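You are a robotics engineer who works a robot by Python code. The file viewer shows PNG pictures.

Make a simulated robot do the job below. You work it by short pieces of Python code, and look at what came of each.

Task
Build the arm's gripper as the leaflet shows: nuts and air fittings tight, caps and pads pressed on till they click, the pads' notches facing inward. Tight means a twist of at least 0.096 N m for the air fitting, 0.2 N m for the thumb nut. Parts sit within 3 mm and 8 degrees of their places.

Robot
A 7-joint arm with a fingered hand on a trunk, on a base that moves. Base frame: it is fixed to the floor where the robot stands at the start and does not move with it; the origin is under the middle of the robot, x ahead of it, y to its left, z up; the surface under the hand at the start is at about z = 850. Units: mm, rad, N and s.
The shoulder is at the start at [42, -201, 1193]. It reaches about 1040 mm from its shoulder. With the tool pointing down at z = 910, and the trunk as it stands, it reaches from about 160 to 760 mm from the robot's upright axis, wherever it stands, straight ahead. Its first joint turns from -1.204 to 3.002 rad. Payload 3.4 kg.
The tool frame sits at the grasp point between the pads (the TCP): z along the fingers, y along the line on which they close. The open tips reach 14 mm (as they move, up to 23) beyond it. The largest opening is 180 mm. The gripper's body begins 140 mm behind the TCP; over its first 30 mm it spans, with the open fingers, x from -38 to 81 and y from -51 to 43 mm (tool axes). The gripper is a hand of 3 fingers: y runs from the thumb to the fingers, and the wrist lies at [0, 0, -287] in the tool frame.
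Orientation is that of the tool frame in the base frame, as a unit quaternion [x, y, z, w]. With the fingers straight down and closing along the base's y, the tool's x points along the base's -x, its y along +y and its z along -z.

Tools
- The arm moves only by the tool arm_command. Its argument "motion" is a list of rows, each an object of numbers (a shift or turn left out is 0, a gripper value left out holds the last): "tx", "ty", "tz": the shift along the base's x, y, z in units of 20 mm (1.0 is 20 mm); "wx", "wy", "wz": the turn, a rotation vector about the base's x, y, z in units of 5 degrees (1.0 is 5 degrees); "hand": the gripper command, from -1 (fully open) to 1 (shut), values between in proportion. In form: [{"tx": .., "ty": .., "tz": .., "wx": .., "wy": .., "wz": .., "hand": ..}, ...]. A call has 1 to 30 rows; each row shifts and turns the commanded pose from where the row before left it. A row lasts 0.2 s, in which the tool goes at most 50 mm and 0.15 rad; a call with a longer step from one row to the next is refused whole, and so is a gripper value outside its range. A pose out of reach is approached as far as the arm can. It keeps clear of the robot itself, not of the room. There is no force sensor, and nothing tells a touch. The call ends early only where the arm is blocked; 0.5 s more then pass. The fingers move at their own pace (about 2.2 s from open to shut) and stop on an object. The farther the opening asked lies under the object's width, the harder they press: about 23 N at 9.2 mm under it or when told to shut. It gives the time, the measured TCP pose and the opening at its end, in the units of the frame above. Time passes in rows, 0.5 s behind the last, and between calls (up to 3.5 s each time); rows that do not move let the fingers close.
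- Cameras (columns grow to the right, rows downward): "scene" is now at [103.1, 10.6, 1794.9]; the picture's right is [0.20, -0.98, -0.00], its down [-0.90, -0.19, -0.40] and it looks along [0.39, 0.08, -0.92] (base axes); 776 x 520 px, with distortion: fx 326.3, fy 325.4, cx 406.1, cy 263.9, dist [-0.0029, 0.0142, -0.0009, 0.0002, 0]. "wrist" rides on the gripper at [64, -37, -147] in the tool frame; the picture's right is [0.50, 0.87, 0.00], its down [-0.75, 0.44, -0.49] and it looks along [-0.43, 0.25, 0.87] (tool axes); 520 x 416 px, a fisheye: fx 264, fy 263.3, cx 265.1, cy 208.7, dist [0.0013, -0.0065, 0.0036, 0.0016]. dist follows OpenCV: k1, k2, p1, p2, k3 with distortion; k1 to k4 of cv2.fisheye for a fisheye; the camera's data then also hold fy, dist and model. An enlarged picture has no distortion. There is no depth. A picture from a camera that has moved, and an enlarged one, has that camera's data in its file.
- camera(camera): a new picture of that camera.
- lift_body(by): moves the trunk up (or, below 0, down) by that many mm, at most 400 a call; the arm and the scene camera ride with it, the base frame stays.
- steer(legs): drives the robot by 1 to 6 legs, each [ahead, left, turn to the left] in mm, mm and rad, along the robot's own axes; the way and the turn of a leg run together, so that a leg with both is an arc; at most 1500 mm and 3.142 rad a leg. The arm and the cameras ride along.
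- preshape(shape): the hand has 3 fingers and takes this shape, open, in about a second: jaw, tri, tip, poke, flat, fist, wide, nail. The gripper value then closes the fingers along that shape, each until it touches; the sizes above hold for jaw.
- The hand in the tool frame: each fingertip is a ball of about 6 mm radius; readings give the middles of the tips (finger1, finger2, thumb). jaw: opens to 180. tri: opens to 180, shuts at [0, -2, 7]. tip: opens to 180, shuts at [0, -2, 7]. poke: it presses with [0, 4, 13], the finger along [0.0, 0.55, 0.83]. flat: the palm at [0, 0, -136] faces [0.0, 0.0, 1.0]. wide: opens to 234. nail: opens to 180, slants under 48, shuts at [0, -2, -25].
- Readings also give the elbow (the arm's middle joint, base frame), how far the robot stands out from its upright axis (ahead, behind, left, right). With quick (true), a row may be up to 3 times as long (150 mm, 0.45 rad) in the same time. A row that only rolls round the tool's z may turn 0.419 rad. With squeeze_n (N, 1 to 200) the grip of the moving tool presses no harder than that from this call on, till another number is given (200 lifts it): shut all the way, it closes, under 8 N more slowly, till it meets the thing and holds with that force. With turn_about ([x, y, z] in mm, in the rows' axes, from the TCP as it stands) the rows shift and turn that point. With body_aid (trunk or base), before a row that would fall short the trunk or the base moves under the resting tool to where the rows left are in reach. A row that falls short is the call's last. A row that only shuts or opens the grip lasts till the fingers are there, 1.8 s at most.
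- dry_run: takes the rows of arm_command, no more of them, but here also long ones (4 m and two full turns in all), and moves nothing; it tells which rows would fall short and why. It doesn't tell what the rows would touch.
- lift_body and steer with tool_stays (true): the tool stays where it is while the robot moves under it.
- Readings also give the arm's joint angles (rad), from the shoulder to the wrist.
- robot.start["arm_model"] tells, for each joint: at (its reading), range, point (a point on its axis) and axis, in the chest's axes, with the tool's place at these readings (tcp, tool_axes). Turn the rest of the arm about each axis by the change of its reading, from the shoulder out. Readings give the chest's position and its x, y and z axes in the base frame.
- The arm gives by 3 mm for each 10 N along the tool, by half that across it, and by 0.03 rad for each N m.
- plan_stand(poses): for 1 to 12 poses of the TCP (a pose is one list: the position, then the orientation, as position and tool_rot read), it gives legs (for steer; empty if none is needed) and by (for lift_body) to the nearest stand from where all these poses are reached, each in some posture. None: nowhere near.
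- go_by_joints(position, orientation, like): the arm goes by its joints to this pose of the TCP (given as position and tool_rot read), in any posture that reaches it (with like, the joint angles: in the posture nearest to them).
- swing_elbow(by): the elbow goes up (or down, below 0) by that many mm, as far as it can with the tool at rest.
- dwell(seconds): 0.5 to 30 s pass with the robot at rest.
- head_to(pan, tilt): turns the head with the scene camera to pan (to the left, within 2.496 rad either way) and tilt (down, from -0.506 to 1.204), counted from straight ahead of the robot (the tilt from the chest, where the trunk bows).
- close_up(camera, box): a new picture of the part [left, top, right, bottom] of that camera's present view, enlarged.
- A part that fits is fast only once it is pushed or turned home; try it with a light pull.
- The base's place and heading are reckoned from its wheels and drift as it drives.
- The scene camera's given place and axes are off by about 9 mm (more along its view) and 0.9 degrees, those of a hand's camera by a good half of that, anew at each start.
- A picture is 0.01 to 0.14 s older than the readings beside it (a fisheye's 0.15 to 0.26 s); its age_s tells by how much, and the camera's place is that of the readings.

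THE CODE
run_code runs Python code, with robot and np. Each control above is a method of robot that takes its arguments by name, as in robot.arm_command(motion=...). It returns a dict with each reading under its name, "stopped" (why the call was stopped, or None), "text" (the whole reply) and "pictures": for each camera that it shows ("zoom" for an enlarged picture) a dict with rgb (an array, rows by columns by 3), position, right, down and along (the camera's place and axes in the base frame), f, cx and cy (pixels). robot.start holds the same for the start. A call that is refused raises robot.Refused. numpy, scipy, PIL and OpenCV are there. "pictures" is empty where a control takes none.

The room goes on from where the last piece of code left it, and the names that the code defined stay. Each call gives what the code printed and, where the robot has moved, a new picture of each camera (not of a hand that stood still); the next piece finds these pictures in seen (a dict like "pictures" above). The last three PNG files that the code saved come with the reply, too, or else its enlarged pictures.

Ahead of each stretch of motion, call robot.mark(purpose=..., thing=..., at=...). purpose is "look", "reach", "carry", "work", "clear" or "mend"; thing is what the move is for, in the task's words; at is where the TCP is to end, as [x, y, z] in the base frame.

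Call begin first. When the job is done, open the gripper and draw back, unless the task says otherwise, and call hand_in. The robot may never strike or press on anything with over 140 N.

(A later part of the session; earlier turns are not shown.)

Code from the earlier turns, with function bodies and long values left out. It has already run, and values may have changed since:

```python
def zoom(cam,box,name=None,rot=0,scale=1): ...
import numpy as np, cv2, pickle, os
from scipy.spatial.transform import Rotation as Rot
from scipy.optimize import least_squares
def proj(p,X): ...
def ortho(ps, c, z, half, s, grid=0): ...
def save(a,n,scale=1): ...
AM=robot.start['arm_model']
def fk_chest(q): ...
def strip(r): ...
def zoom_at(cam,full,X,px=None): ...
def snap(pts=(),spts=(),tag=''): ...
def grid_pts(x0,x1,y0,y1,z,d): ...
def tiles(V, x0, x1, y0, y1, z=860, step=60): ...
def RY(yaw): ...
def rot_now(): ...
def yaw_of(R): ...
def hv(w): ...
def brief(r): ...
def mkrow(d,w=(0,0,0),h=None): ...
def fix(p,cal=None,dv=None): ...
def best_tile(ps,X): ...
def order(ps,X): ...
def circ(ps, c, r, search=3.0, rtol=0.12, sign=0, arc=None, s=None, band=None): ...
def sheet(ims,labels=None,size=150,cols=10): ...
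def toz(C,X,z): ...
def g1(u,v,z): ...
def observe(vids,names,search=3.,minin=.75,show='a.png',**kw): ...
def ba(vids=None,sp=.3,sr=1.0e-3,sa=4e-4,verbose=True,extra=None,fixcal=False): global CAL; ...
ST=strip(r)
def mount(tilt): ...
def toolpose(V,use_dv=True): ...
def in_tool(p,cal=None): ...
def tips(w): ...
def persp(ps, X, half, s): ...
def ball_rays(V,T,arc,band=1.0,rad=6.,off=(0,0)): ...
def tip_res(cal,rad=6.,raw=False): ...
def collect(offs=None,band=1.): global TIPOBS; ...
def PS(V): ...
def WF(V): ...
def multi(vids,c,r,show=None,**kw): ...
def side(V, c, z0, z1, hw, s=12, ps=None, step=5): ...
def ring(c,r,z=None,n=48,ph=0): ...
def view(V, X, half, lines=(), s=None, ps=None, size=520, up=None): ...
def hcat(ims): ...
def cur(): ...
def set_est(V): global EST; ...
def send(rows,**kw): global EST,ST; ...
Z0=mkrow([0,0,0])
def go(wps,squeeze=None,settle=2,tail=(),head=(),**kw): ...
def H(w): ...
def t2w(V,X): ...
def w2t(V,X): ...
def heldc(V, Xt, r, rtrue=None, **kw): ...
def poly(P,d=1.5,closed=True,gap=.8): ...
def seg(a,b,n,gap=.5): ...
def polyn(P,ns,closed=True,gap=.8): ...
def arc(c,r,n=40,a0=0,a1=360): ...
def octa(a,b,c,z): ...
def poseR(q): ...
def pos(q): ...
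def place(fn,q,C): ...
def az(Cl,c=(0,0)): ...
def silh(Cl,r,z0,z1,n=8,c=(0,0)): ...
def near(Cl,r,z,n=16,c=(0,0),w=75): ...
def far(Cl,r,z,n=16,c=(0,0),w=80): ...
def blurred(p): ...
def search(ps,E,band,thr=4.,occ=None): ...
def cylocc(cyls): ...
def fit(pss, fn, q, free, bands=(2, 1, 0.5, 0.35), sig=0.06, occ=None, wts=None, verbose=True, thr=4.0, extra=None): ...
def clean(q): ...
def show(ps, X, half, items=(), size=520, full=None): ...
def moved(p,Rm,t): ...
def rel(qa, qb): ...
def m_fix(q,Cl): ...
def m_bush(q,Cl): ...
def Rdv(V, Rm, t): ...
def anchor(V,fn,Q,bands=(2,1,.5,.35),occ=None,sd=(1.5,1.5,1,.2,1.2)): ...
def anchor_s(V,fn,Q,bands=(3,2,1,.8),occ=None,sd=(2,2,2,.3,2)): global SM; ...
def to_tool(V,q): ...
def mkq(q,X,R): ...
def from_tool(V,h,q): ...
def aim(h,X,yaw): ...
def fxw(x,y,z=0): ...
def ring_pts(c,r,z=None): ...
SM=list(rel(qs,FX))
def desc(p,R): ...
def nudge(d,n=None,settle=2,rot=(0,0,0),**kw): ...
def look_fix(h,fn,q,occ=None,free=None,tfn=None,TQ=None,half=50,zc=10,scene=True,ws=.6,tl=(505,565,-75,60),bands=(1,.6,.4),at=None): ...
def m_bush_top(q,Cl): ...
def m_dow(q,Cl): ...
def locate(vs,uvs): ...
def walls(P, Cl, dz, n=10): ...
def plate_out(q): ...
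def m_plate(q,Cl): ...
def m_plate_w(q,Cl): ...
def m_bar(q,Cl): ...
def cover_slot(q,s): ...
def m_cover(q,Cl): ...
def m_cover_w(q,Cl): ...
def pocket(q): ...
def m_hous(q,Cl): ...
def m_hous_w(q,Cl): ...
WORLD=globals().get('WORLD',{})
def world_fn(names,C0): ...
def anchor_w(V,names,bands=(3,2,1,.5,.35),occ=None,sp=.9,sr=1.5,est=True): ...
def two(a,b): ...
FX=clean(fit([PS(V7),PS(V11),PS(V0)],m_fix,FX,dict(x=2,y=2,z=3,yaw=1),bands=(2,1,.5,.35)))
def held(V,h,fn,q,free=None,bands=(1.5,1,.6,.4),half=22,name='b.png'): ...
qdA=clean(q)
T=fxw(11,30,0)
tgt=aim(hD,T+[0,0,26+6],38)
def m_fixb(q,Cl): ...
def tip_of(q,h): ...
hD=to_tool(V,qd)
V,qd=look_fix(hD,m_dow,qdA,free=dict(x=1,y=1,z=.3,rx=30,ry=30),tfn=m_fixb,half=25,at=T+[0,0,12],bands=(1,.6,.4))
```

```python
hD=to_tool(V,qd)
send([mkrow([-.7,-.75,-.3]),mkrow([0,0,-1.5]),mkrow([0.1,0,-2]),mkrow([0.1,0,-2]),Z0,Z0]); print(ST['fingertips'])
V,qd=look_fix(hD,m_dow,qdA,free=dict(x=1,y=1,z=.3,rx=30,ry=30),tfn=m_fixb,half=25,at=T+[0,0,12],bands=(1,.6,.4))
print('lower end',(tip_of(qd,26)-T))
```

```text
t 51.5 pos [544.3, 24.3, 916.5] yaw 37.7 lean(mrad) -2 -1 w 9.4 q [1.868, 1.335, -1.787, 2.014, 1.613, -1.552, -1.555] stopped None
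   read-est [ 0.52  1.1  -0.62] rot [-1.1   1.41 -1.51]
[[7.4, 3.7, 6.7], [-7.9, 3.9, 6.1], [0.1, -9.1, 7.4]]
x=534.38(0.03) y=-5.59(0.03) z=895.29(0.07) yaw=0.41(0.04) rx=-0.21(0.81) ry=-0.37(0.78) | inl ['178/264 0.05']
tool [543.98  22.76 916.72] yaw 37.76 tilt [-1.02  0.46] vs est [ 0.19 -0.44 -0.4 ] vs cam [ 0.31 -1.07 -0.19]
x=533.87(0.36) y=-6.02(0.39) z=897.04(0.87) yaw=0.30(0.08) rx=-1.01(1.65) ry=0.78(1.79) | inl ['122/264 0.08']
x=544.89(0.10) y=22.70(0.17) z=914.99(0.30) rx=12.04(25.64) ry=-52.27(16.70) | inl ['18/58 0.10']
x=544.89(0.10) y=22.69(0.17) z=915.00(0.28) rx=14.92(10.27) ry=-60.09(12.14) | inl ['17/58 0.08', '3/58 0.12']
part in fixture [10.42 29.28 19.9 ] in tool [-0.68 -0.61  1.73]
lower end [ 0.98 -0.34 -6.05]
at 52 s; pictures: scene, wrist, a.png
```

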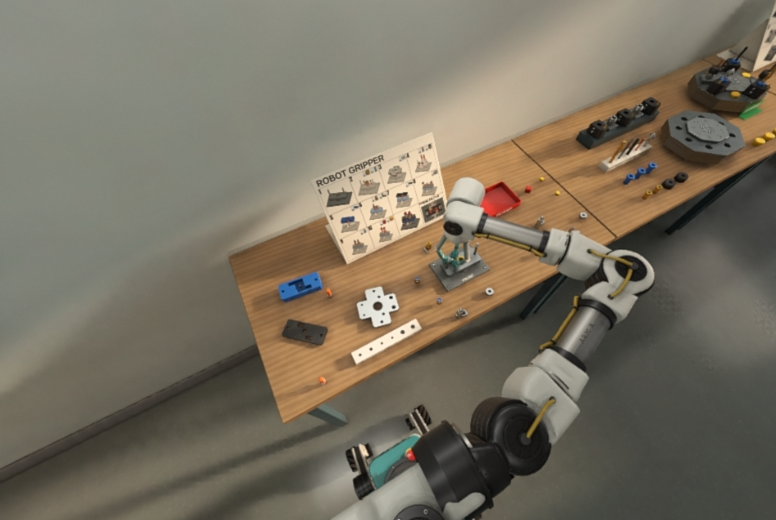

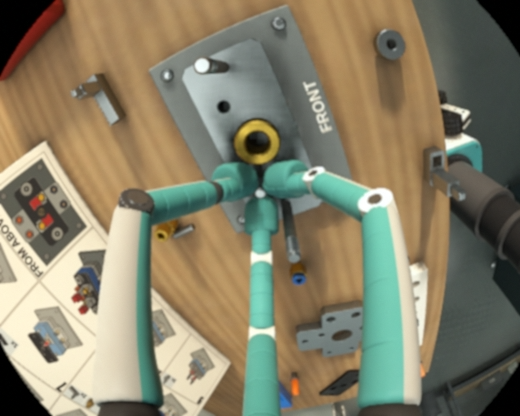

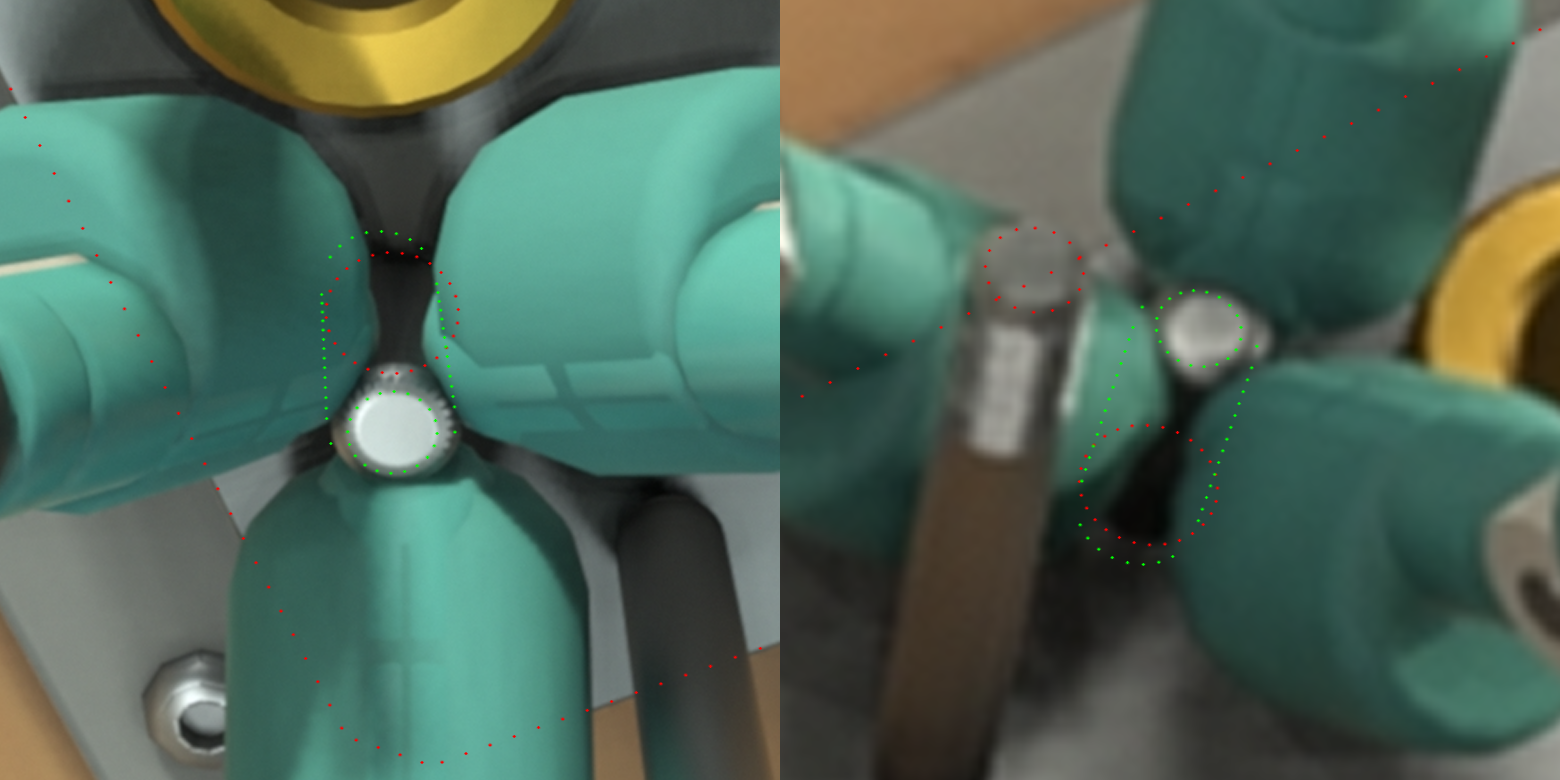

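```python
send([mkrow([.25,.35,-2.5]),mkrow([.15,.2,-2.5]),Z0,H(15)]); print(ST['fingertips'])
robot.mark(purpose="clear",thing="dowel pin",at=[545,23,985])
r=go([EST[0]+[0,0,70],(600,45,985)],yaw=0,ywin=(.6,1),v=25,acc=10,rnd=12)
V=snap(pts=[T,(647,52,858)],spts=[fxw(0,0,10),(647,55,858)]); tiles(V,505,565,-75,60,z=894,step=70); tiles(V,620,680,-120,90,z=860,step=70)
anchor(V,m_fixb,FX,bands=(3,2,1,.5,.35)); SS=anchor_s(V,m_fixb,FX); print('tool',desc(*toolpose(V)))
def m_dtop(q,Cl): return np.vstack([arc((0,0,0),2.75,20),silh(Cl,4,-7,-2,5)])
qt=fit([PS(V),SS],m_dtop,dict(x=T[0],y=T[1],z=T[2]+10),dict(x=.5,y=.5,z=5),bands=(3,2,1,.5)); print(pos(qt)-T)
save(hcat([show(ps,T,45,[(m_fixb,FX),(m_dtop,qt)],700) for ps in (PS(V),SS)]),'a.png')
save(hcat([ortho([WF(V)]+PS(V),(648,50),854.5,35,10,10),ortho(SS,(648,50),854.5,35,10,10)]),'b.png')
```

```text
t 53.5 pos [543.5, 24.7, 912.1] yaw 37.7 lean(mrad) -2 -1 w 16.8 q [1.861, 1.335, -1.791, 2.014, 1.606, -1.543, -1.555] stopped None
   read-est [-0.88  1.39  0.38] rot [ 0.38  1.43 -1.  ]
[[11.1, 7.1, 6.5], [-12.4, 6.9, 7.8], [0.4, -13.5, 7.0]]
t 56.2 pos [598.8, 45.4, 984.7] yaw 0.1 lean(mrad) -4 -0 w 15.3 q [1.997, 1.157, -1.789, 1.826, 1.728, -1.641, -0.911] stopped None
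   read-est [-1.2  0.4 -0.3] rot [-0.  4.  2.]
x=533.83(0.02) y=-5.27(0.03) z=895.59(0.10) yaw=0.07(0.03) rx=0.17(0.84) ry=-0.59(0.73) | inl ['231/264 0.06']
x=534.45(0.33) y=-6.45(0.34) z=895.29(0.78) yaw=0.32(0.06) rx=-0.54(1.50) ry=1.86(1.64) | inl ['195/264 0.08']
tool [599.8   44.16 985.26] yaw 0.31 tilt [1.64 3.26]
x=545.47(0.06) y=23.53(0.07) z=906.37(0.20) | inl ['17/30 0.06', '22/30 0.12']
[ 0.    0.11 11.27]
at 56 s; pictures: scene, wrist, a.png, b.png
```

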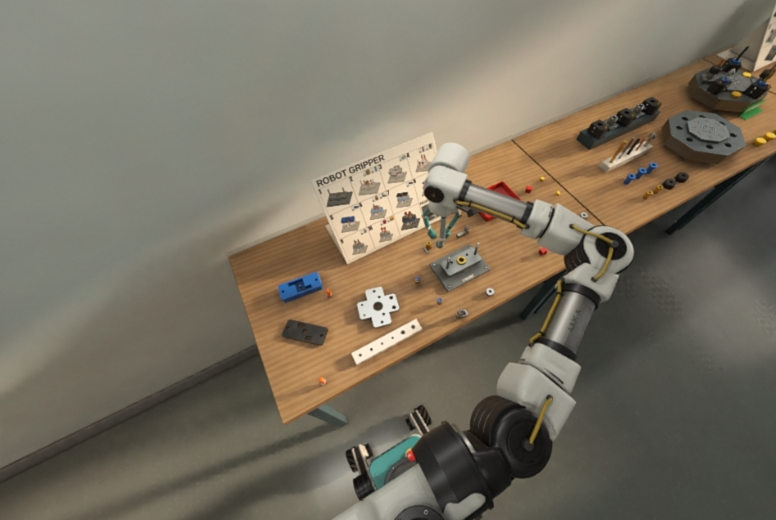

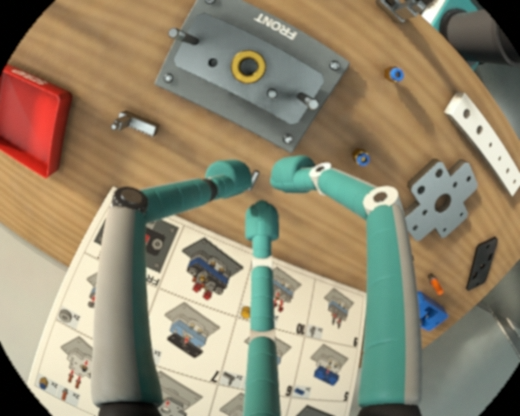

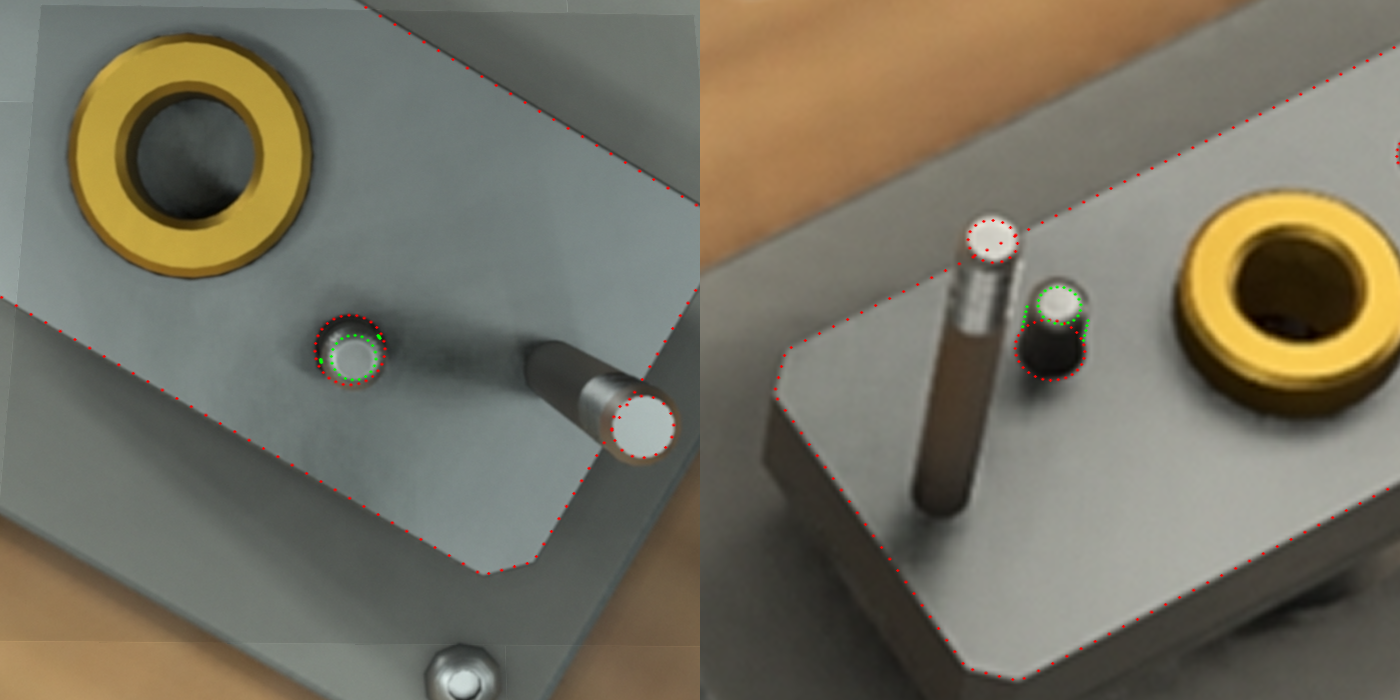

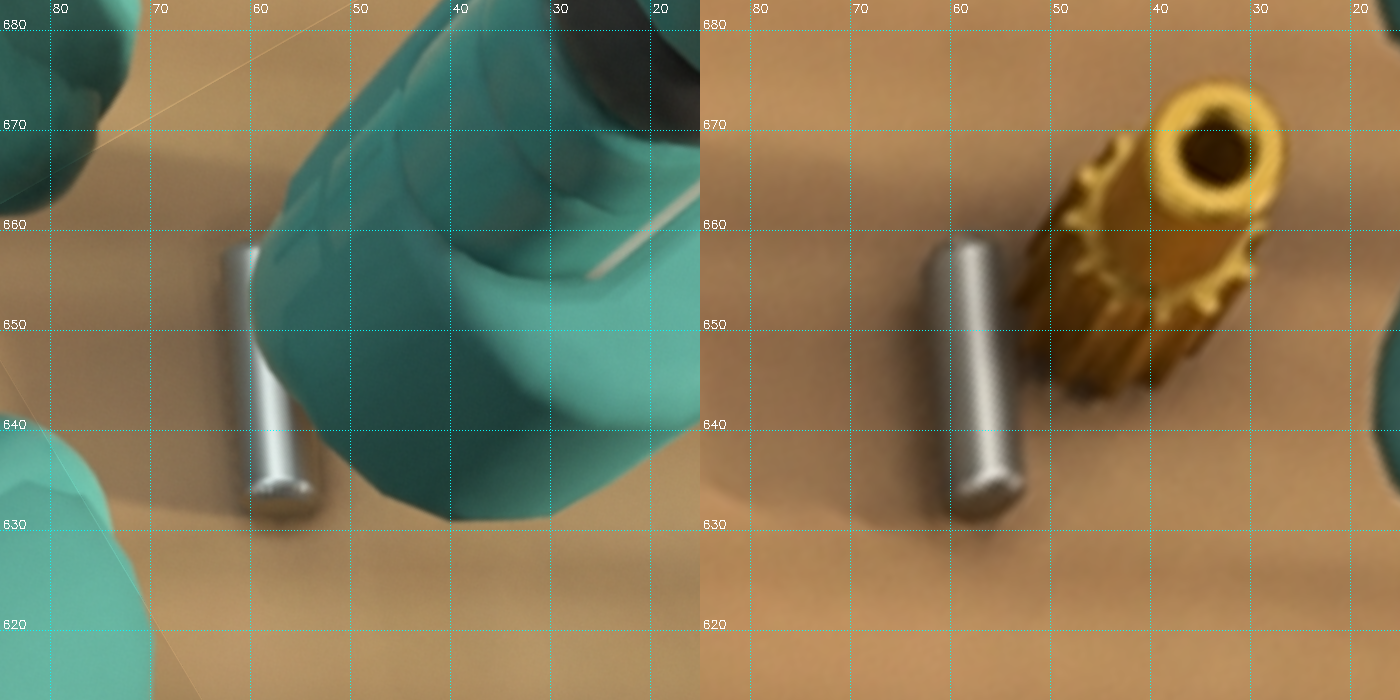

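```python
Vf=snap(); Vf['dv']=V['dv'].copy()
for b in ([250,130,336,216],[300,130,386,216],[345,150,431,236],[345,220,431,306],[225,190,311,276]): Vf['wz'].append(zoom('wrist',b))
def plane_img(ps,o,e1,e2,r1,r2,s,grid=10):
    a=r1[0]+(np.arange(int((r1[1]-r1[0])*s))+.5)/s; b=r2[0]+(np.arange(int((r2[1]-r2[0])*s))+.5)/s
    G=np.array(o,float)+a[None,:,None]*np.array(e1)+b[:,None,None]*np.array(e2); out=np.zeros(G.shape,np.uint8)
    for p in ps:
        uv=proj(p,G).astype(np.float32); h,w=p['rgb'].shape[:2]; ok=(uv[...,0]>=0)&(uv[...,0]<=w-1)&(uv[...,1]>=0)&(uv[...,1]<=h-1)
        im=cv2.remap(p['rgb'],uv[...,0],uv[...,1],cv2.INTER_CUBIC); out[ok]=im[ok]
    if grid:
        for x in np.arange(np.ceil(r1[0]/grid)*grid,r1[1],grid): u=min(int((x-r1[0])*s),out.shape[1]-1); out[::4,u]=(255,255,0); cv2.putText(out,'%g'%x,(u+1,10),0,.35,(255,255,255),1)
        for x in np.arange(np.ceil(r2[0]/grid)*grid,r2[1],grid): u=min(int((x-r2[0])*s),out.shape[0]-1); out[u,::4]=(255,255,0); cv2.putText(out,'%g'%x,(1,u-2),0,.35,(255,255,255),1)
    return out
ps=[in_tool(Vf['w'])]+[in_tool(p) for p in Vf['wz']]
u1=np.array([.866,.5,0]); n1=np.array([.5,-.866,0])
a=plane_img(ps,n1*7,u1,(0,0,1),(-5,80),(-110,30),6)
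p_,R_=toolpose(V); Vf['s']=robot.camera(camera='scene')['pictures']['scene']; z=moved(zoom_at('scene',Vf['s'],p_+[0,0,40]),*SM)
b=cv2.resize(z['rgb'],None,fx=1.6,fy=1.6,interpolation=cv2.INTER_CUBIC)
save(hcat([a,b]),'a.png')
print('finger azimuths',[(yaw_of(EST[1])+k)%360 for k in (270,150,30)], 'scene az',az(z['position']-p_), z['position']-p_)
```

```text
finger azimuths [np.float64(270.31309257212706), np.float64(150.3130925721271), np.float64(30.313092572127083)] scene az 141.46977026126154 [-457.61  364.39  825.65]
at 56 s; pictures: a.png
```

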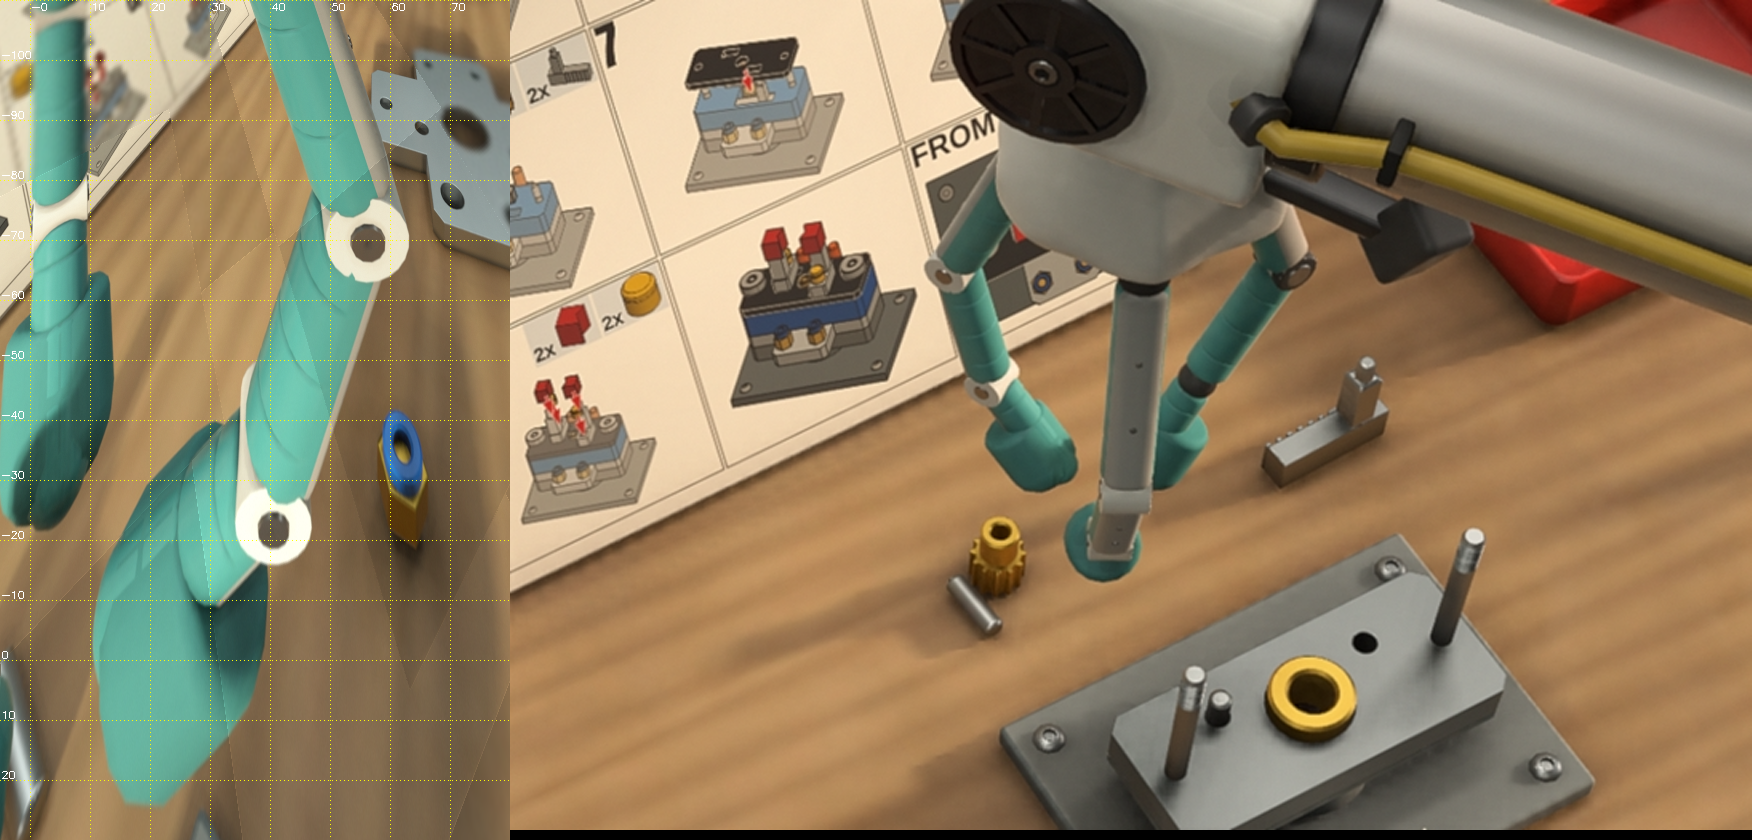

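```python
def rows_to(p0,R0,p1,R1,n):
    w=(R1*R0.inv()).as_rotvec(); return [mkrow((np.array(p1)-p0)/n,w/n)]*n
def RT(yaw,head,al): # tool down at yaw, then leaned by al so that it points toward azimuth head
    h=np.radians(head); return Rot.from_rotvec(np.radians(al)*np.array([np.sin(h),-np.cos(h),0]))*RY(yaw)
print(RT(-85,65,72).as_matrix()[:,2], RT(-85,65,72).as_matrix()@[.866,.5,0])
p0,R0=cur(); T2=fxw(11,-30,0)
rows=rows_to(p0,R0,(640,58,870),RY(-146),4)+rows_to(np.array((640,58,870.)),RY(-146),(600,0,1010),RT(-110,40,30),4)+rows_to(np.array((600,0,1010.)),RT(-110,40,30),T2+[0,0,100],RT(-85,65,72),4)+rows_to(T2+[0,0,100],RT(-85,65,72),T2+[0,0,18],RT(-85,65,72),2)
print(robot.dry_run(motion=rows)['text'])
def ik(p,R,q0,st=None):
    st=st or ST; Rc=np.array(st['chest axes']).T; pc=np.array(st['chest position']); lo,hi=np.array(AM['range']).T
    def f(q):
        pp,RR,_=fk_chest(q); return np.r_[pc+Rc@pp-p,200*(Rot.from_matrix(Rc@RR)*R.inv()).as_rotvec(),3*(q-q0)]
    s=least_squares(f,np.clip(q0,lo+1e-3,hi-1e-3),bounds=(lo,hi)); return s.x,np.linalg.norm(s.fun[:6]),pc+fk_chest(s.x)[2]@Rc.T
q=np.array(ST['joint angles'])
for p,R in (((620,58,950),RY(-70)),((640,58,870),RY(-146)),((600,0,1010),RT(-110,40,30)),(T2+[0,0,100],RT(-85,65,72)),(T2+[0,0,18],RT(-85,65,72))):
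    q,e,pts=ik(np.array(p,float),R,q); print(q,round(e,1),'elbow',pts[3],'wrist',pts[5])
```

```text
[ 0.4   0.86 -0.31] [0.13 0.28 0.95]
would fall short: row 13, 14 (row 13: joint 3, 5 at its end (1 is at the shoulder); short by 32.0 mm and 0.0 rad; another posture of the arm reaches the last pose; with body_aid the robot looks for a place from which the rows are in reach)
fingertips at the last pose, as now bent (base frame): [[551.0, -23.0, 924.0], [559.0, -34.0, 904.0], [537.0, -25.0, 905.0]]
[ 1.95  1.1  -1.85  1.77  1.7  -1.55  0.31] 0.1 elbow [ 278.49  -80.45 1242.05] wrist [ 620.13   57.88 1237.27]
[ 1.84  1.04 -1.92  1.7   1.64 -1.39  1.61] 0.1 elbow [ 299.86  -69.44 1220.53] wrist [ 640.01   57.81 1157.28]
[ 2.01  1.53 -1.74  1.91  1.81 -1.26  0.73] 0.1 elbow [ 128.73 -135.53 1200.63] wrist [ 490.02  -92.33 1258.8 ]
[ 1.9   1.58 -1.93  1.29  2.86 -1.39 -0.58] 0.5 elbow [ 111.75 -137.35 1184.33] wrist [ 430.19 -283.87 1084.58]
[ 0.67  1.47 -0.83  1.18  2.86 -1.39 -0.72] 1.0 elbow [ 135.13 -132.71 1149.72] wrist [ 431.91 -284.65 1002.57]
at 56 s; pictures: scene, wrist
```

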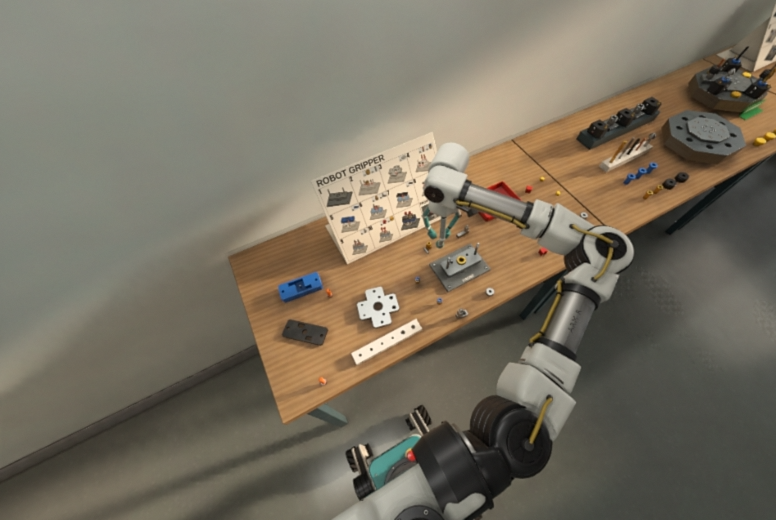

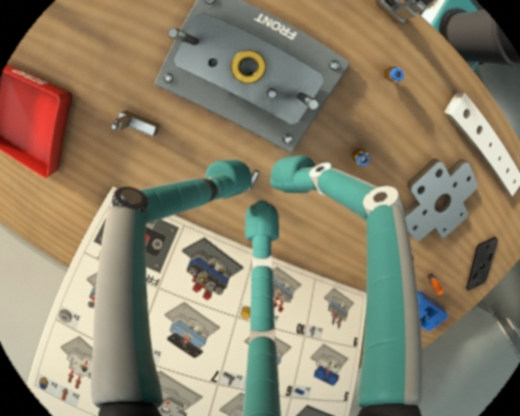

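```python
def ik_e(p,R,q0,ez):
    Rc=np.array(ST['chest axes']).T; pc=np.array(ST['chest position']); lo,hi=np.array(AM['range']).T
    def f(q):
        pp,RR,pts=fk_chest(q); return np.r_[pc+Rc@pp-p,200*(Rot.from_matrix(Rc@RR)*R.inv()).as_rotvec(),.3*((pc+Rc@pts[3])[2]-ez),.1*(q-q0)]
    s=least_squares(f,np.clip(q0,lo+1e-3,hi-1e-3),bounds=(lo-.3,hi+.3)); return s.x,np.linalg.norm(s.fun[:6]),pc+fk_chest(s.x)[2]@Rc.T
for head in (65,50,35):
    q=np.array([1.9,1.58,-1.93,1.29,2.8,-1.39,-0.58])
    for ez in (1200,1150,1100,1050,1000):
        q,e,pts=ik_e(T2+[0,0,18],RT(head-150,head,72),q,ez); print(head,ez,q,round(e,1),'elbow',pts[3],'wrist',pts[5])
for head in (50,35):
    R1=RT(head-150,head,72); R2=RT(-125,15,30)
    rows=rows_to(p0,R0,(640,58,870),RY(-146),4)+rows_to(np.array((640,58,870.)),RY(-146),(600,0,1010),R2,4)+rows_to(np.array((600,0,1010.)),R2,T2+[0,0,100],R1,4)+rows_to(T2+[0,0,100],R1,T2+[0,0,18],R1,2)
    print(head,robot.dry_run(motion=rows)['text'])
```

```text
65 1200 [ 2.05  1.41 -2.47  1.13  3.16 -1.39 -0.91] 0.4 elbow [ 166.49 -129.04 1197.27] wrist [ 430.35 -283.98 1002.52]
65 1150 [ 0.65  1.47 -0.81  1.19  2.87 -1.39 -0.73] 0.0 elbow [ 133.87 -132.91 1150.01] wrist [ 430.44 -284.24 1001.85]
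65 1100 [ 0.08  1.34 -0.01  1.24  2.61 -1.43 -0.56] 0.0 elbow [ 115.38 -126.41 1100.  ] wrist [ 430.43 -284.24 1001.86]
65 1050 [ 0.05  1.19  0.24  1.28  2.39 -1.52 -0.42] 0.0 elbow [ 110.6  -111.13 1050.  ] wrist [ 430.43 -284.24 1001.86]
65 1000 [ 0.12  1.02  0.41  1.31  2.17 -1.65 -0.3 ] 0.0 elbow [ 120.57  -86.33 1000.  ] wrist [ 430.42 -284.24 1001.86]
50 1200 [ 0.88  1.66 -1.23  1.45  3.13 -1.03 -0.82] 0.0 elbow [  85.88 -138.42 1199.99] wrist [ 370.27 -245.95 1001.86]
50 1150 [ 2.14  1.74 -2.29  1.5   2.84 -1.03 -0.61] 0.0 elbow [  55.95 -135.64 1150.  ] wrist [ 370.26 -245.94 1001.86]
50 1100 [ 2.5   1.87 -2.48  1.55  2.6  -1.07 -0.44] 0.0 elbow [  39.02 -125.52 1100.  ] wrist [ 370.26 -245.94 1001.86]
50 1050 [ 2.7   2.01 -2.51  1.59  2.38 -1.16 -0.3 ] 0.0 elbow [  33.33 -109.04 1050.  ] wrist [ 370.25 -245.94 1001.86]
50 1000 [ 2.86  2.14 -2.49  1.61  2.19 -1.28 -0.18] 0.0 elbow [  39.34  -85.91 1000.  ] wrist [ 370.25 -245.94 1001.86]
35 1200 [ 1.38  1.81 -1.7   1.72  3.13 -0.66 -0.77] 0.0 elbow [  23.88 -134.12 1200.  ] wrist [ 322.06 -193.38 1001.86]
35 1150 [ 1.9   1.89 -2.07  1.79  2.78 -0.65 -0.49] 0.0 elbow [  -4.68 -126.7  1150.  ] wrist [ 322.05 -193.38 1001.86]
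35 1100 [ 2.2   2.   -2.24  1.84  2.49 -0.7  -0.27] 0.0 elbow [ -21.76 -113.45 1100.  ] wrist [ 322.05 -193.37 1001.86]
35 1050 [ 2.42  2.11 -2.32  1.87  2.26 -0.79 -0.1 ] 0.0 elbow [ -28.6   -95.03 1050.  ] wrist [ 322.04 -193.37 1001.85]
35 1000 [ 2.59  2.22 -2.35  1.89  2.07 -0.92  0.01] 0.0 elbow [ -25.04  -71.23 1000.  ] wrist [ 322.04 -193.36 1001.85]
50 every row is in reach
fingertips at the last pose, as now bent (base frame): [[554.0, -25.0, 924.0], [559.0, -38.0, 904.0], [539.0, -23.0, 905.0]]
35 every row is in reach
fingertips at the last pose, as now bent (base frame): [[556.0, -27.0, 924.0], [557.0, -41.0, 904.0], [543.0, -22.0, 905.0]]
at 56 s; pictures: scene, wrist
```

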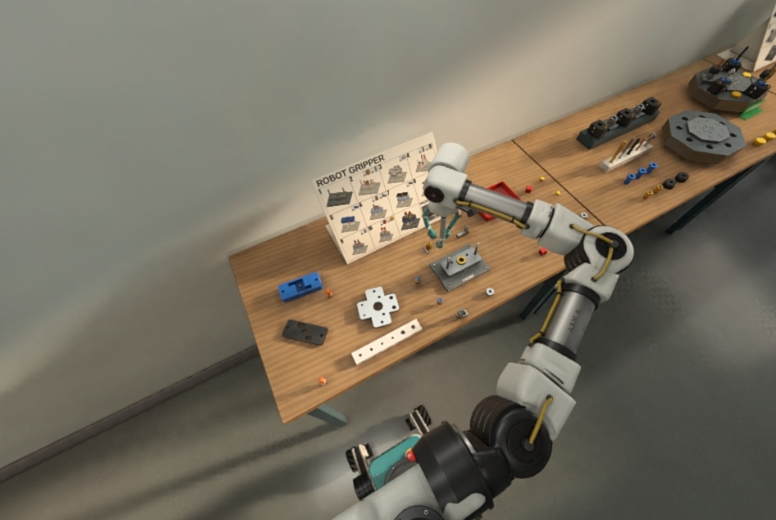

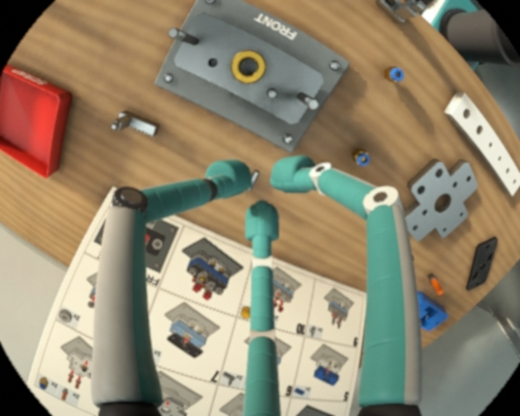

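```python
robot.mark(purpose="mend",thing="dowel pin",at=[645,59,864])
r=go([(644,59,960),(645,59,893)],dyaw=-146.3,ywin=(0,.7),width=32,v=30,vend=3,acc=8)
V=snap(pts=[(647,52,858)],spts=[fxw(0,0,10),(647,55,858)]); tiles(V,505,565,-75,60,z=894,step=70); tiles(V,620,680,30,70,z=860,step=70)
WORLD['fix']=(m_fixb,FX)
anchor_w(V,['fix']); SS=anchor_s(V,m_fixb,FX); print('tool',desc(*toolpose(V)),ST['fingertips'])
def m_lie(q,Cl):
    # dowel along local x, centre at the origin
    d=np.array([0,Cl[1],Cl[2]]); D=np.linalg.norm(d); d/=D; e=np.array([0,d[2],-d[1]]); out=[]
    for s in (1,-1):
        o=4*(d*4/D+s*e*np.sqrt(1-16/D**2)); out.append(seg(o+[-11,0,0],o+[11,0,0],16,0))
    for s in (1,-1):
        vis=(Cl[0]*s>13); r_,x_=(2.8,13) if vis else (2.8,13); a=np.radians(np.linspace(-60,60,8))
        P_=np.array([s*x_,0,0])+r_*(np.cos(a)[:,None]*d+np.sin(a)[:,None]*e); out.append(np.c_[P_,-np.sin(a)[:,None]*d+np.cos(a)[:,None]*e])
    return np.vstack(out)
ql=dict(x=645.3,y=57.9,z=854.8,yaw=4)
ql=fit([PS(V),SS],m_lie,ql,dict(x=2,y=2,z=1,yaw=5),bands=(1.5,1,.6,.4),wts=[1,.7])
save(hcat([show(ps,pos(ql),35,[(m_lie,ql)],750,full=f) for ps,f in ((PS(V),WF(V)),(SS,None))]),'a.png')
```

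```text
t 61.3 pos [645.1, 60.7, 893.3] yaw -146.2 lean(mrad) -3 -3 w 31.1 q [1.857, 1.037, -1.89, 1.695, 1.658, -1.433, 1.618] stopped None
   read-est [0.1 1.7 0.3] rot [-3.08  3.24 -3.26]
x=681.18(0.22) y=126.45(0.21) z=1043.64(0.34) yaw=0.00(0.06) rx=-0.01(0.96) ry=-0.97(1.04) | inl ['181/264 0.06']
x=534.39(0.30) y=-6.37(0.31) z=895.92(0.69) yaw=0.31(0.06) rx=0.38(1.40) ry=2.03(1.50) | inl ['209/264 0.08']
tool [645.49  59.41 894.21] yaw -146.16 tilt [-3.45  5.2 ] [[19.8, 10.8, 8.0], [-20.0, 11.0, 7.8], [0.1, -22.2, 7.0]]
x=645.03(0.07) y=58.18(0.10) z=855.24(0.27) yaw=5.26(0.35) | inl ['36/48 0.04', '6/48 0.08']
at 61 s; pictures: scene, wrist, a.png
```

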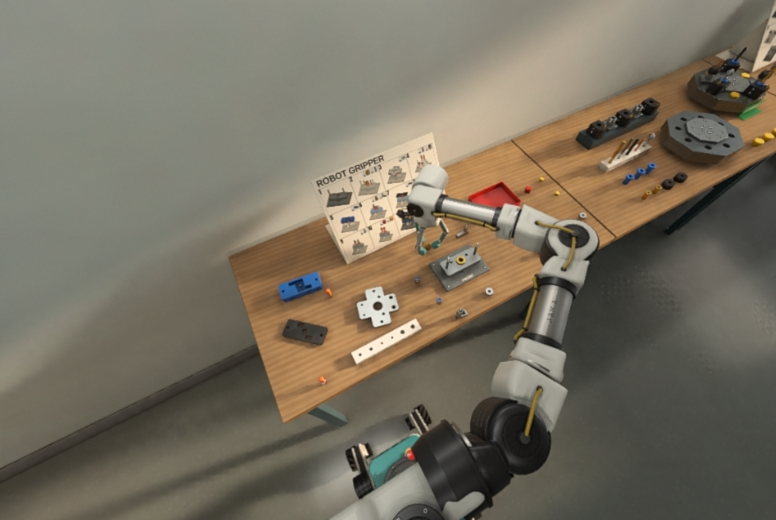

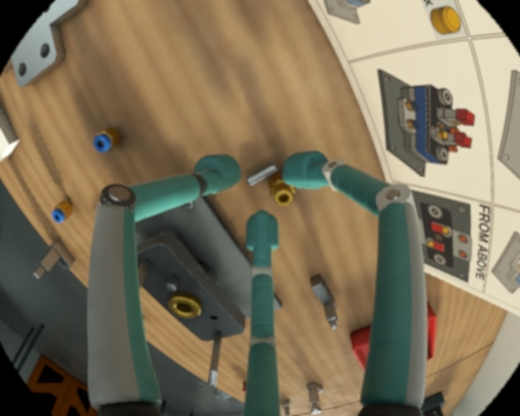

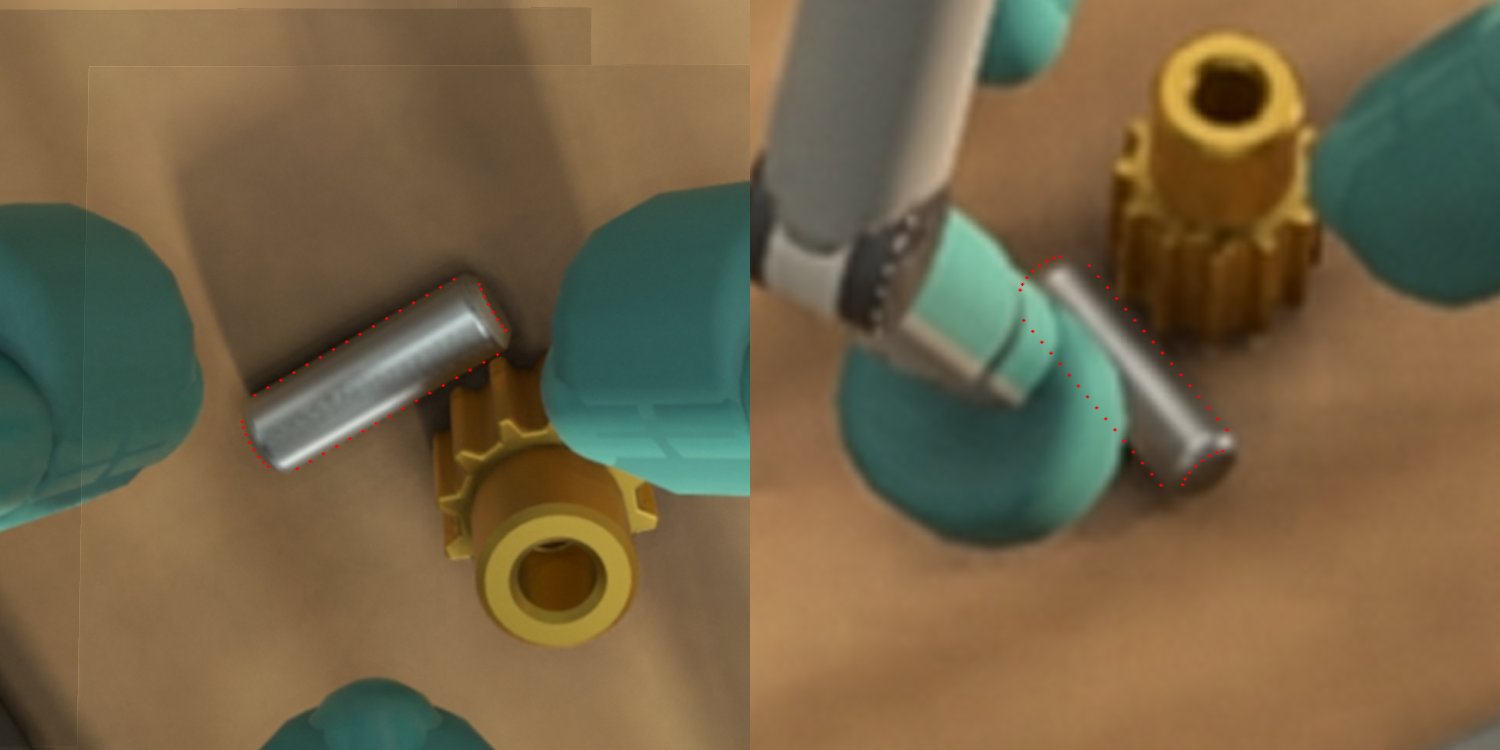

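```python
VL=V; SSL=SS
def m_pin(q,Cl): return np.vstack([arc((0,0,0),q['r1'],32),arc((0,0,0),q['r2'],24),silh(Cl,q['rh'],-10,-1.5,8),near(Cl,q['rh'],-q['hh'],8,w=50)])
C=PS(V)[0]['position']
save(hcat([ortho(PS(V),(652,44),879,20,16,5),ortho(SS,(652,44),879,20,16,5)]),'b.png')
qp=dict(x=652,y=44,z=879,r1=6,r2=4,rh=6.9,hh=14)
qp=fit([PS(V),SS],m_pin,qp,dict(x=2,y=2,z=3,r1=.5,r2=.5,rh=.5,hh=2),bands=(2,1.5,1,.6,.4),wts=[1,.7])
save(hcat([show(ps,pos(qp)-[0,0,10],22,[(m_pin,qp)],700) for ps in (PS(V),SS)]),'a.png')
```

```text
x=654.09(0.07) y=43.06(0.11) z=877.20(0.26) r1=5.29(0.08) r2=4.58(0.14) rh=6.61(0.08) hh=14.89(0.53) | inl ['24/80 0.08', '25/80 0.09']
at 61 s; pictures: b.png, a.png
```

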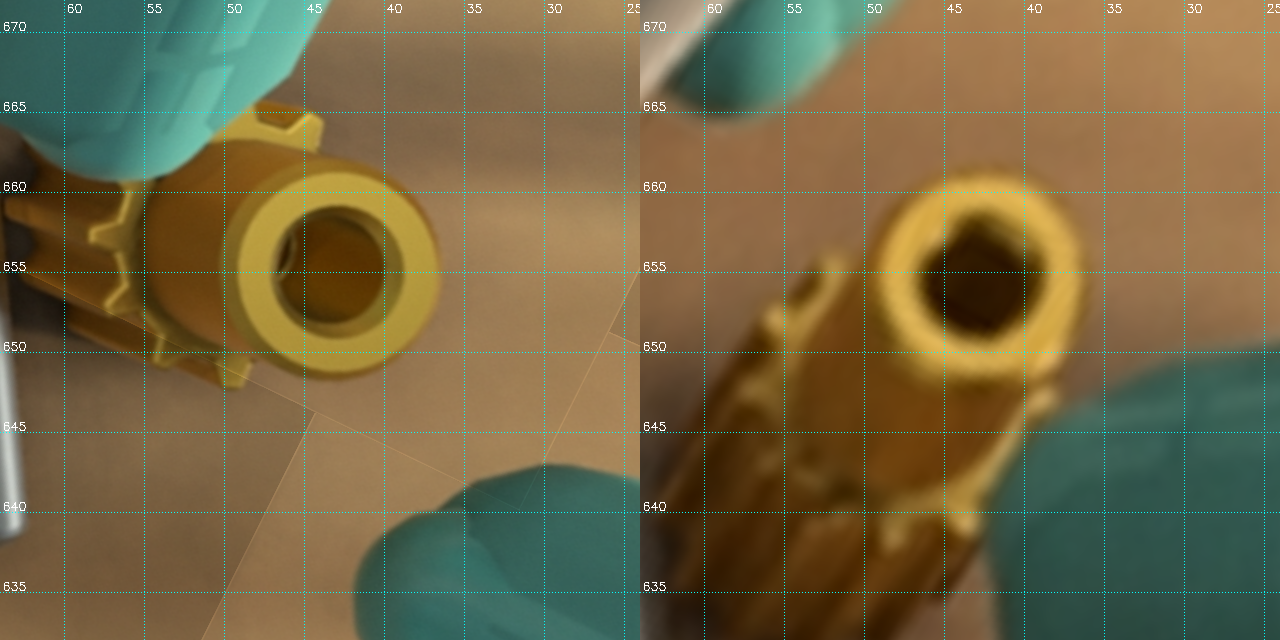

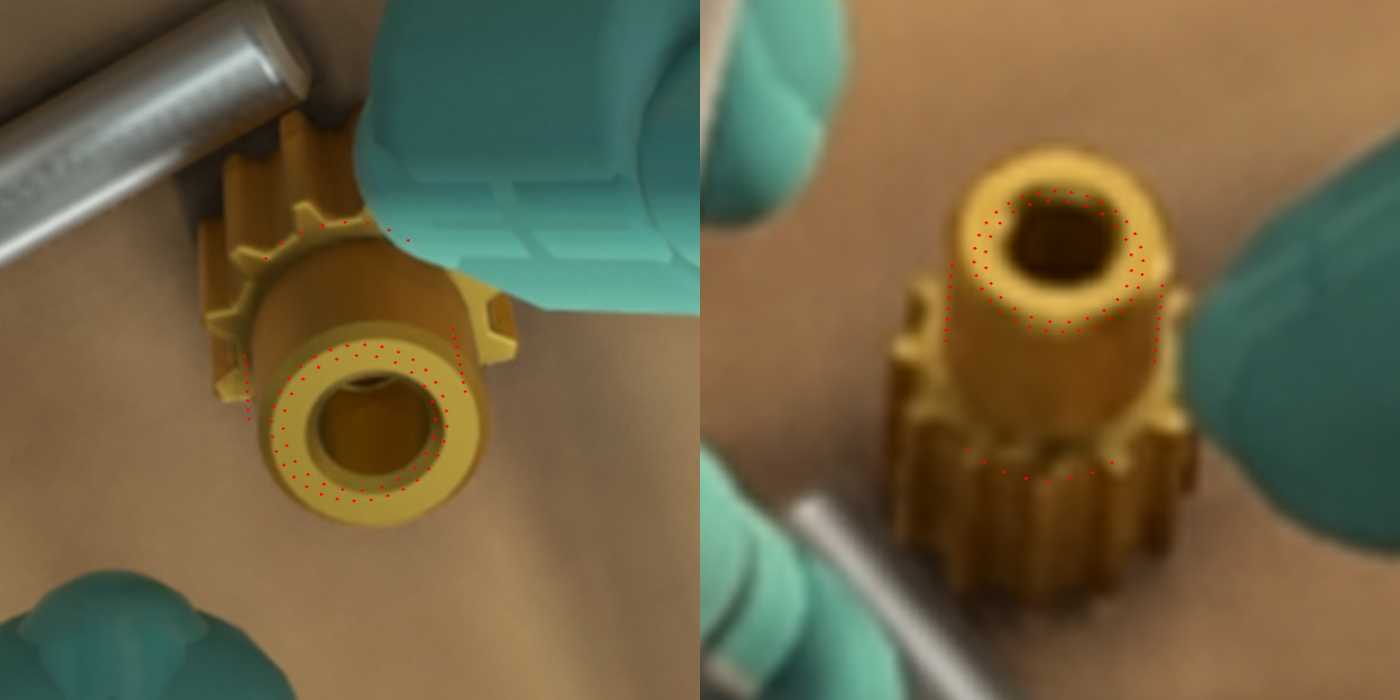

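```python
qp=clean(fit([PS(V),SS],m_pin,dict(x=654.95,y=42.9,z=879.2,r1=6.3,r2=4.15,rh=7,hh=13),dict(x=.5,y=.5,z=1,r1=.2,r2=.2,rh=.2,hh=2),bands=(.6,.4),wts=[1,.7]))
r=go([(645,60.2,880),(645,60.2,866.5)],yaw=-146,v=8,acc=5,vend=2)
def look_lie(ql,bands=(2,1.5,1,.6,.4)):
    V=snap(pts=[EST[0]-[0,0,8]],spts=[EST[0]]); tiles(V,505,565,-45,60,z=894,step=70); tiles(V,EST[0][0]-25,EST[0][0]+25,30,85,z=858,step=70)
    anchor_w(V,['fix']); print('tool',desc(*toolpose(V)),ST['fingertips']); SS=[moved(p,*SM) for p in V['sz']]
    ql=fit([PS(V)],m_lie,{**clean(ql),'z':855.2},dict(x=3,y=3,z=.2,yaw=8),bands=bands)
    save(hcat([show(ps,EST[0]-[0,0,8],35,[(m_lie,ql)],750,full=f) for ps,f in ((PS(V),WF(V)),(SS,None))]),'a.png'); return V,ql
V,ql=look_lie(ql)
```

```text
x=654.98(0.04) y=43.01(0.09) z=879.02(0.17) r1=6.20(0.04) r2=4.15(0.04) rh=6.96(0.05) hh=13.13(0.32) | inl ['69/80 0.04', '25/80 0.09']
t 63.0 pos [644.3, 62.5, 864.4] yaw -146.2 lean(mrad) -4 5 w 31.0 q [1.824, 1.031, -1.92, 1.691, 1.642, -1.37, 1.618] stopped None
   read-est [-0.7  2.3 -2.1] rot [ 5.15  3.67 -3.03]
x=682.43(0.22) y=129.54(0.23) z=1017.88(0.30) yaw=-0.02(0.06) rx=-0.89(0.93) ry=-0.77(1.00) | inl ['176/264 0.07']
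tool [644.88  60.61 865.61] yaw -146.09 tilt [4.45 4.02] [[19.8, 10.8, 8.0], [-20.0, 11.0, 7.8], [0.1, -22.2, 7.0]]
x=644.78(0.07) y=58.15(0.09) z=855.22(0.19) yaw=5.21(0.29) | inl ['48/48 0.02']
at 63 s; pictures: scene, wrist, a.png
```

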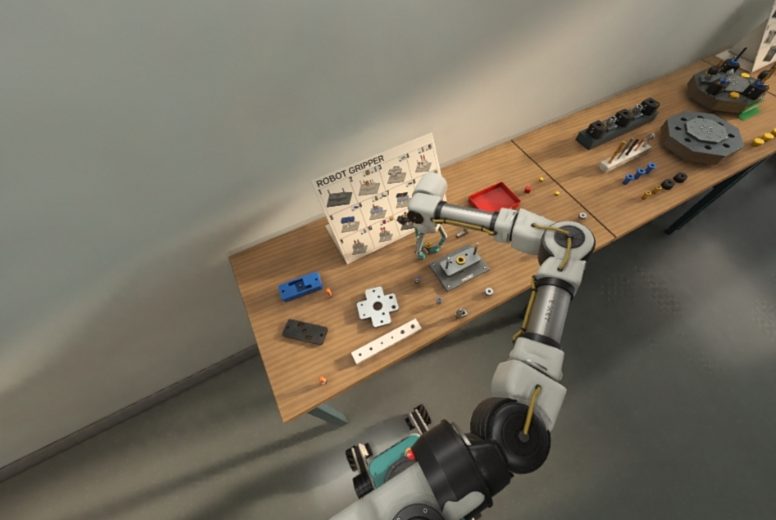

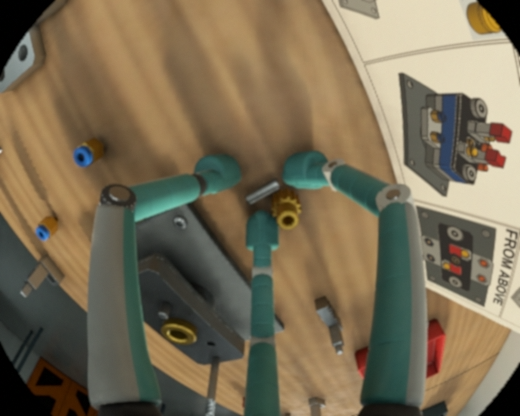

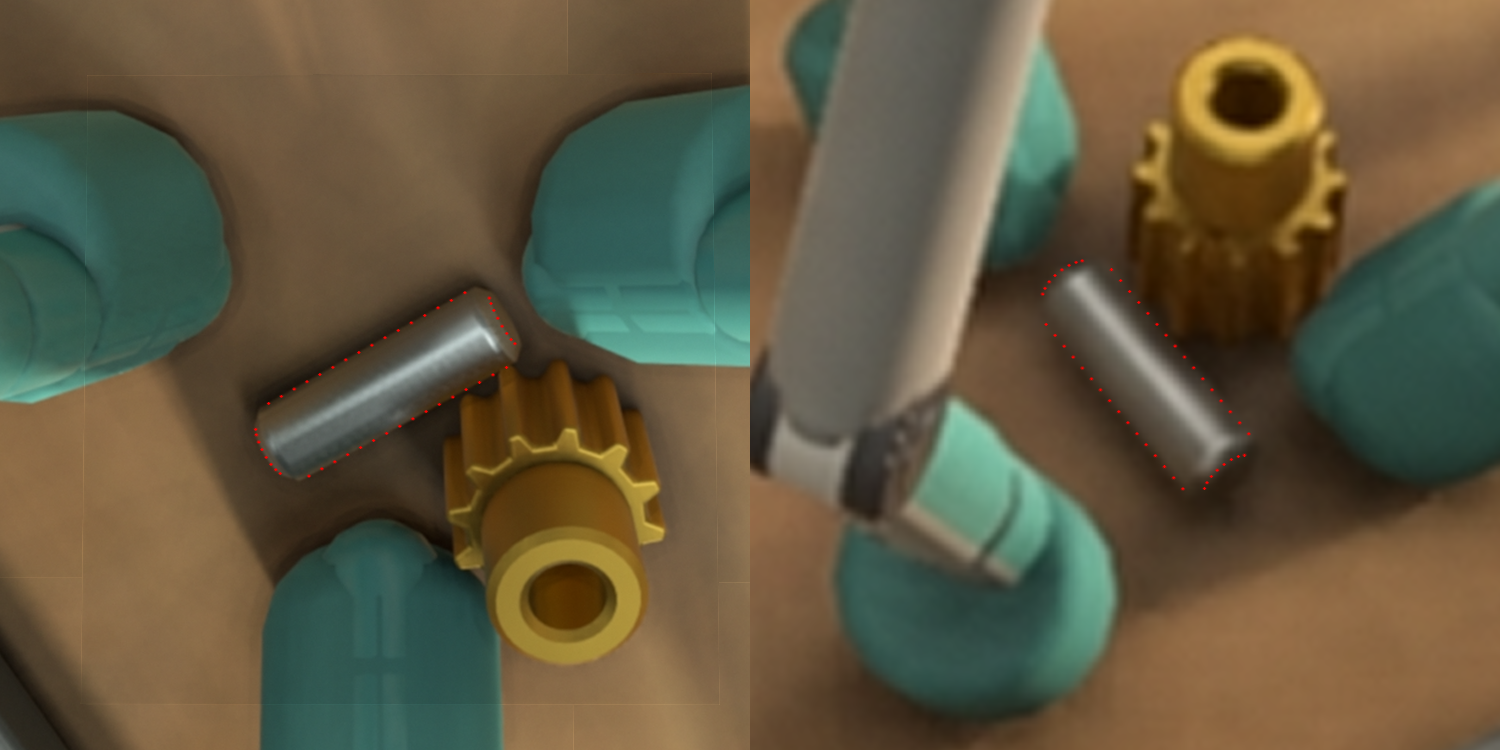

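```python
u=np.array([np.cos(np.radians(185)),np.sin(np.radians(185)),0])
rows=[mkrow(u*2+[0,0,-.4])]+[mkrow(u*3)]*7+[mkrow(u*1.5),Z0,mkrow(-u*4+[0,-.6,0]),mkrow(-u*4+[0,-.6,0]),Z0,Z0]
send(rows)
V,ql=look_lie({**ql,'x':ql['x']-21,'y':ql['y']-1.8},bands=(4,3,2,1,.6,.4))
```

```text
t 65.9 pos [626.8, 58.2, 863.7] yaw -146.2 lean(mrad) -4 5 w 32.6 q [1.824, 1.079, -1.913, 1.754, 1.625, -1.379, 1.637] stopped None
   read-est [-1.65  0.23 -1.51] rot [ 0.7  -0.36 -1.43]
x=664.80(0.20) y=126.01(0.18) z=1017.24(0.28) yaw=-0.02(0.06) rx=0.04(0.94) ry=-0.47(1.00) | inl ['176/264 0.05']
tool [627.12  58.11 864.83] yaw -146.17 tilt [5.41 4.86] [[19.2, 11.3, 6.2], [-20.2, 11.6, 7.2], [0.1, -22.2, 7.0]]
x=621.40(0.15) y=56.08(0.13) z=855.20(0.20) yaw=2.20(0.85) | inl ['15/48 0.05']
at 66 s; pictures: scene, wrist, a.png
```

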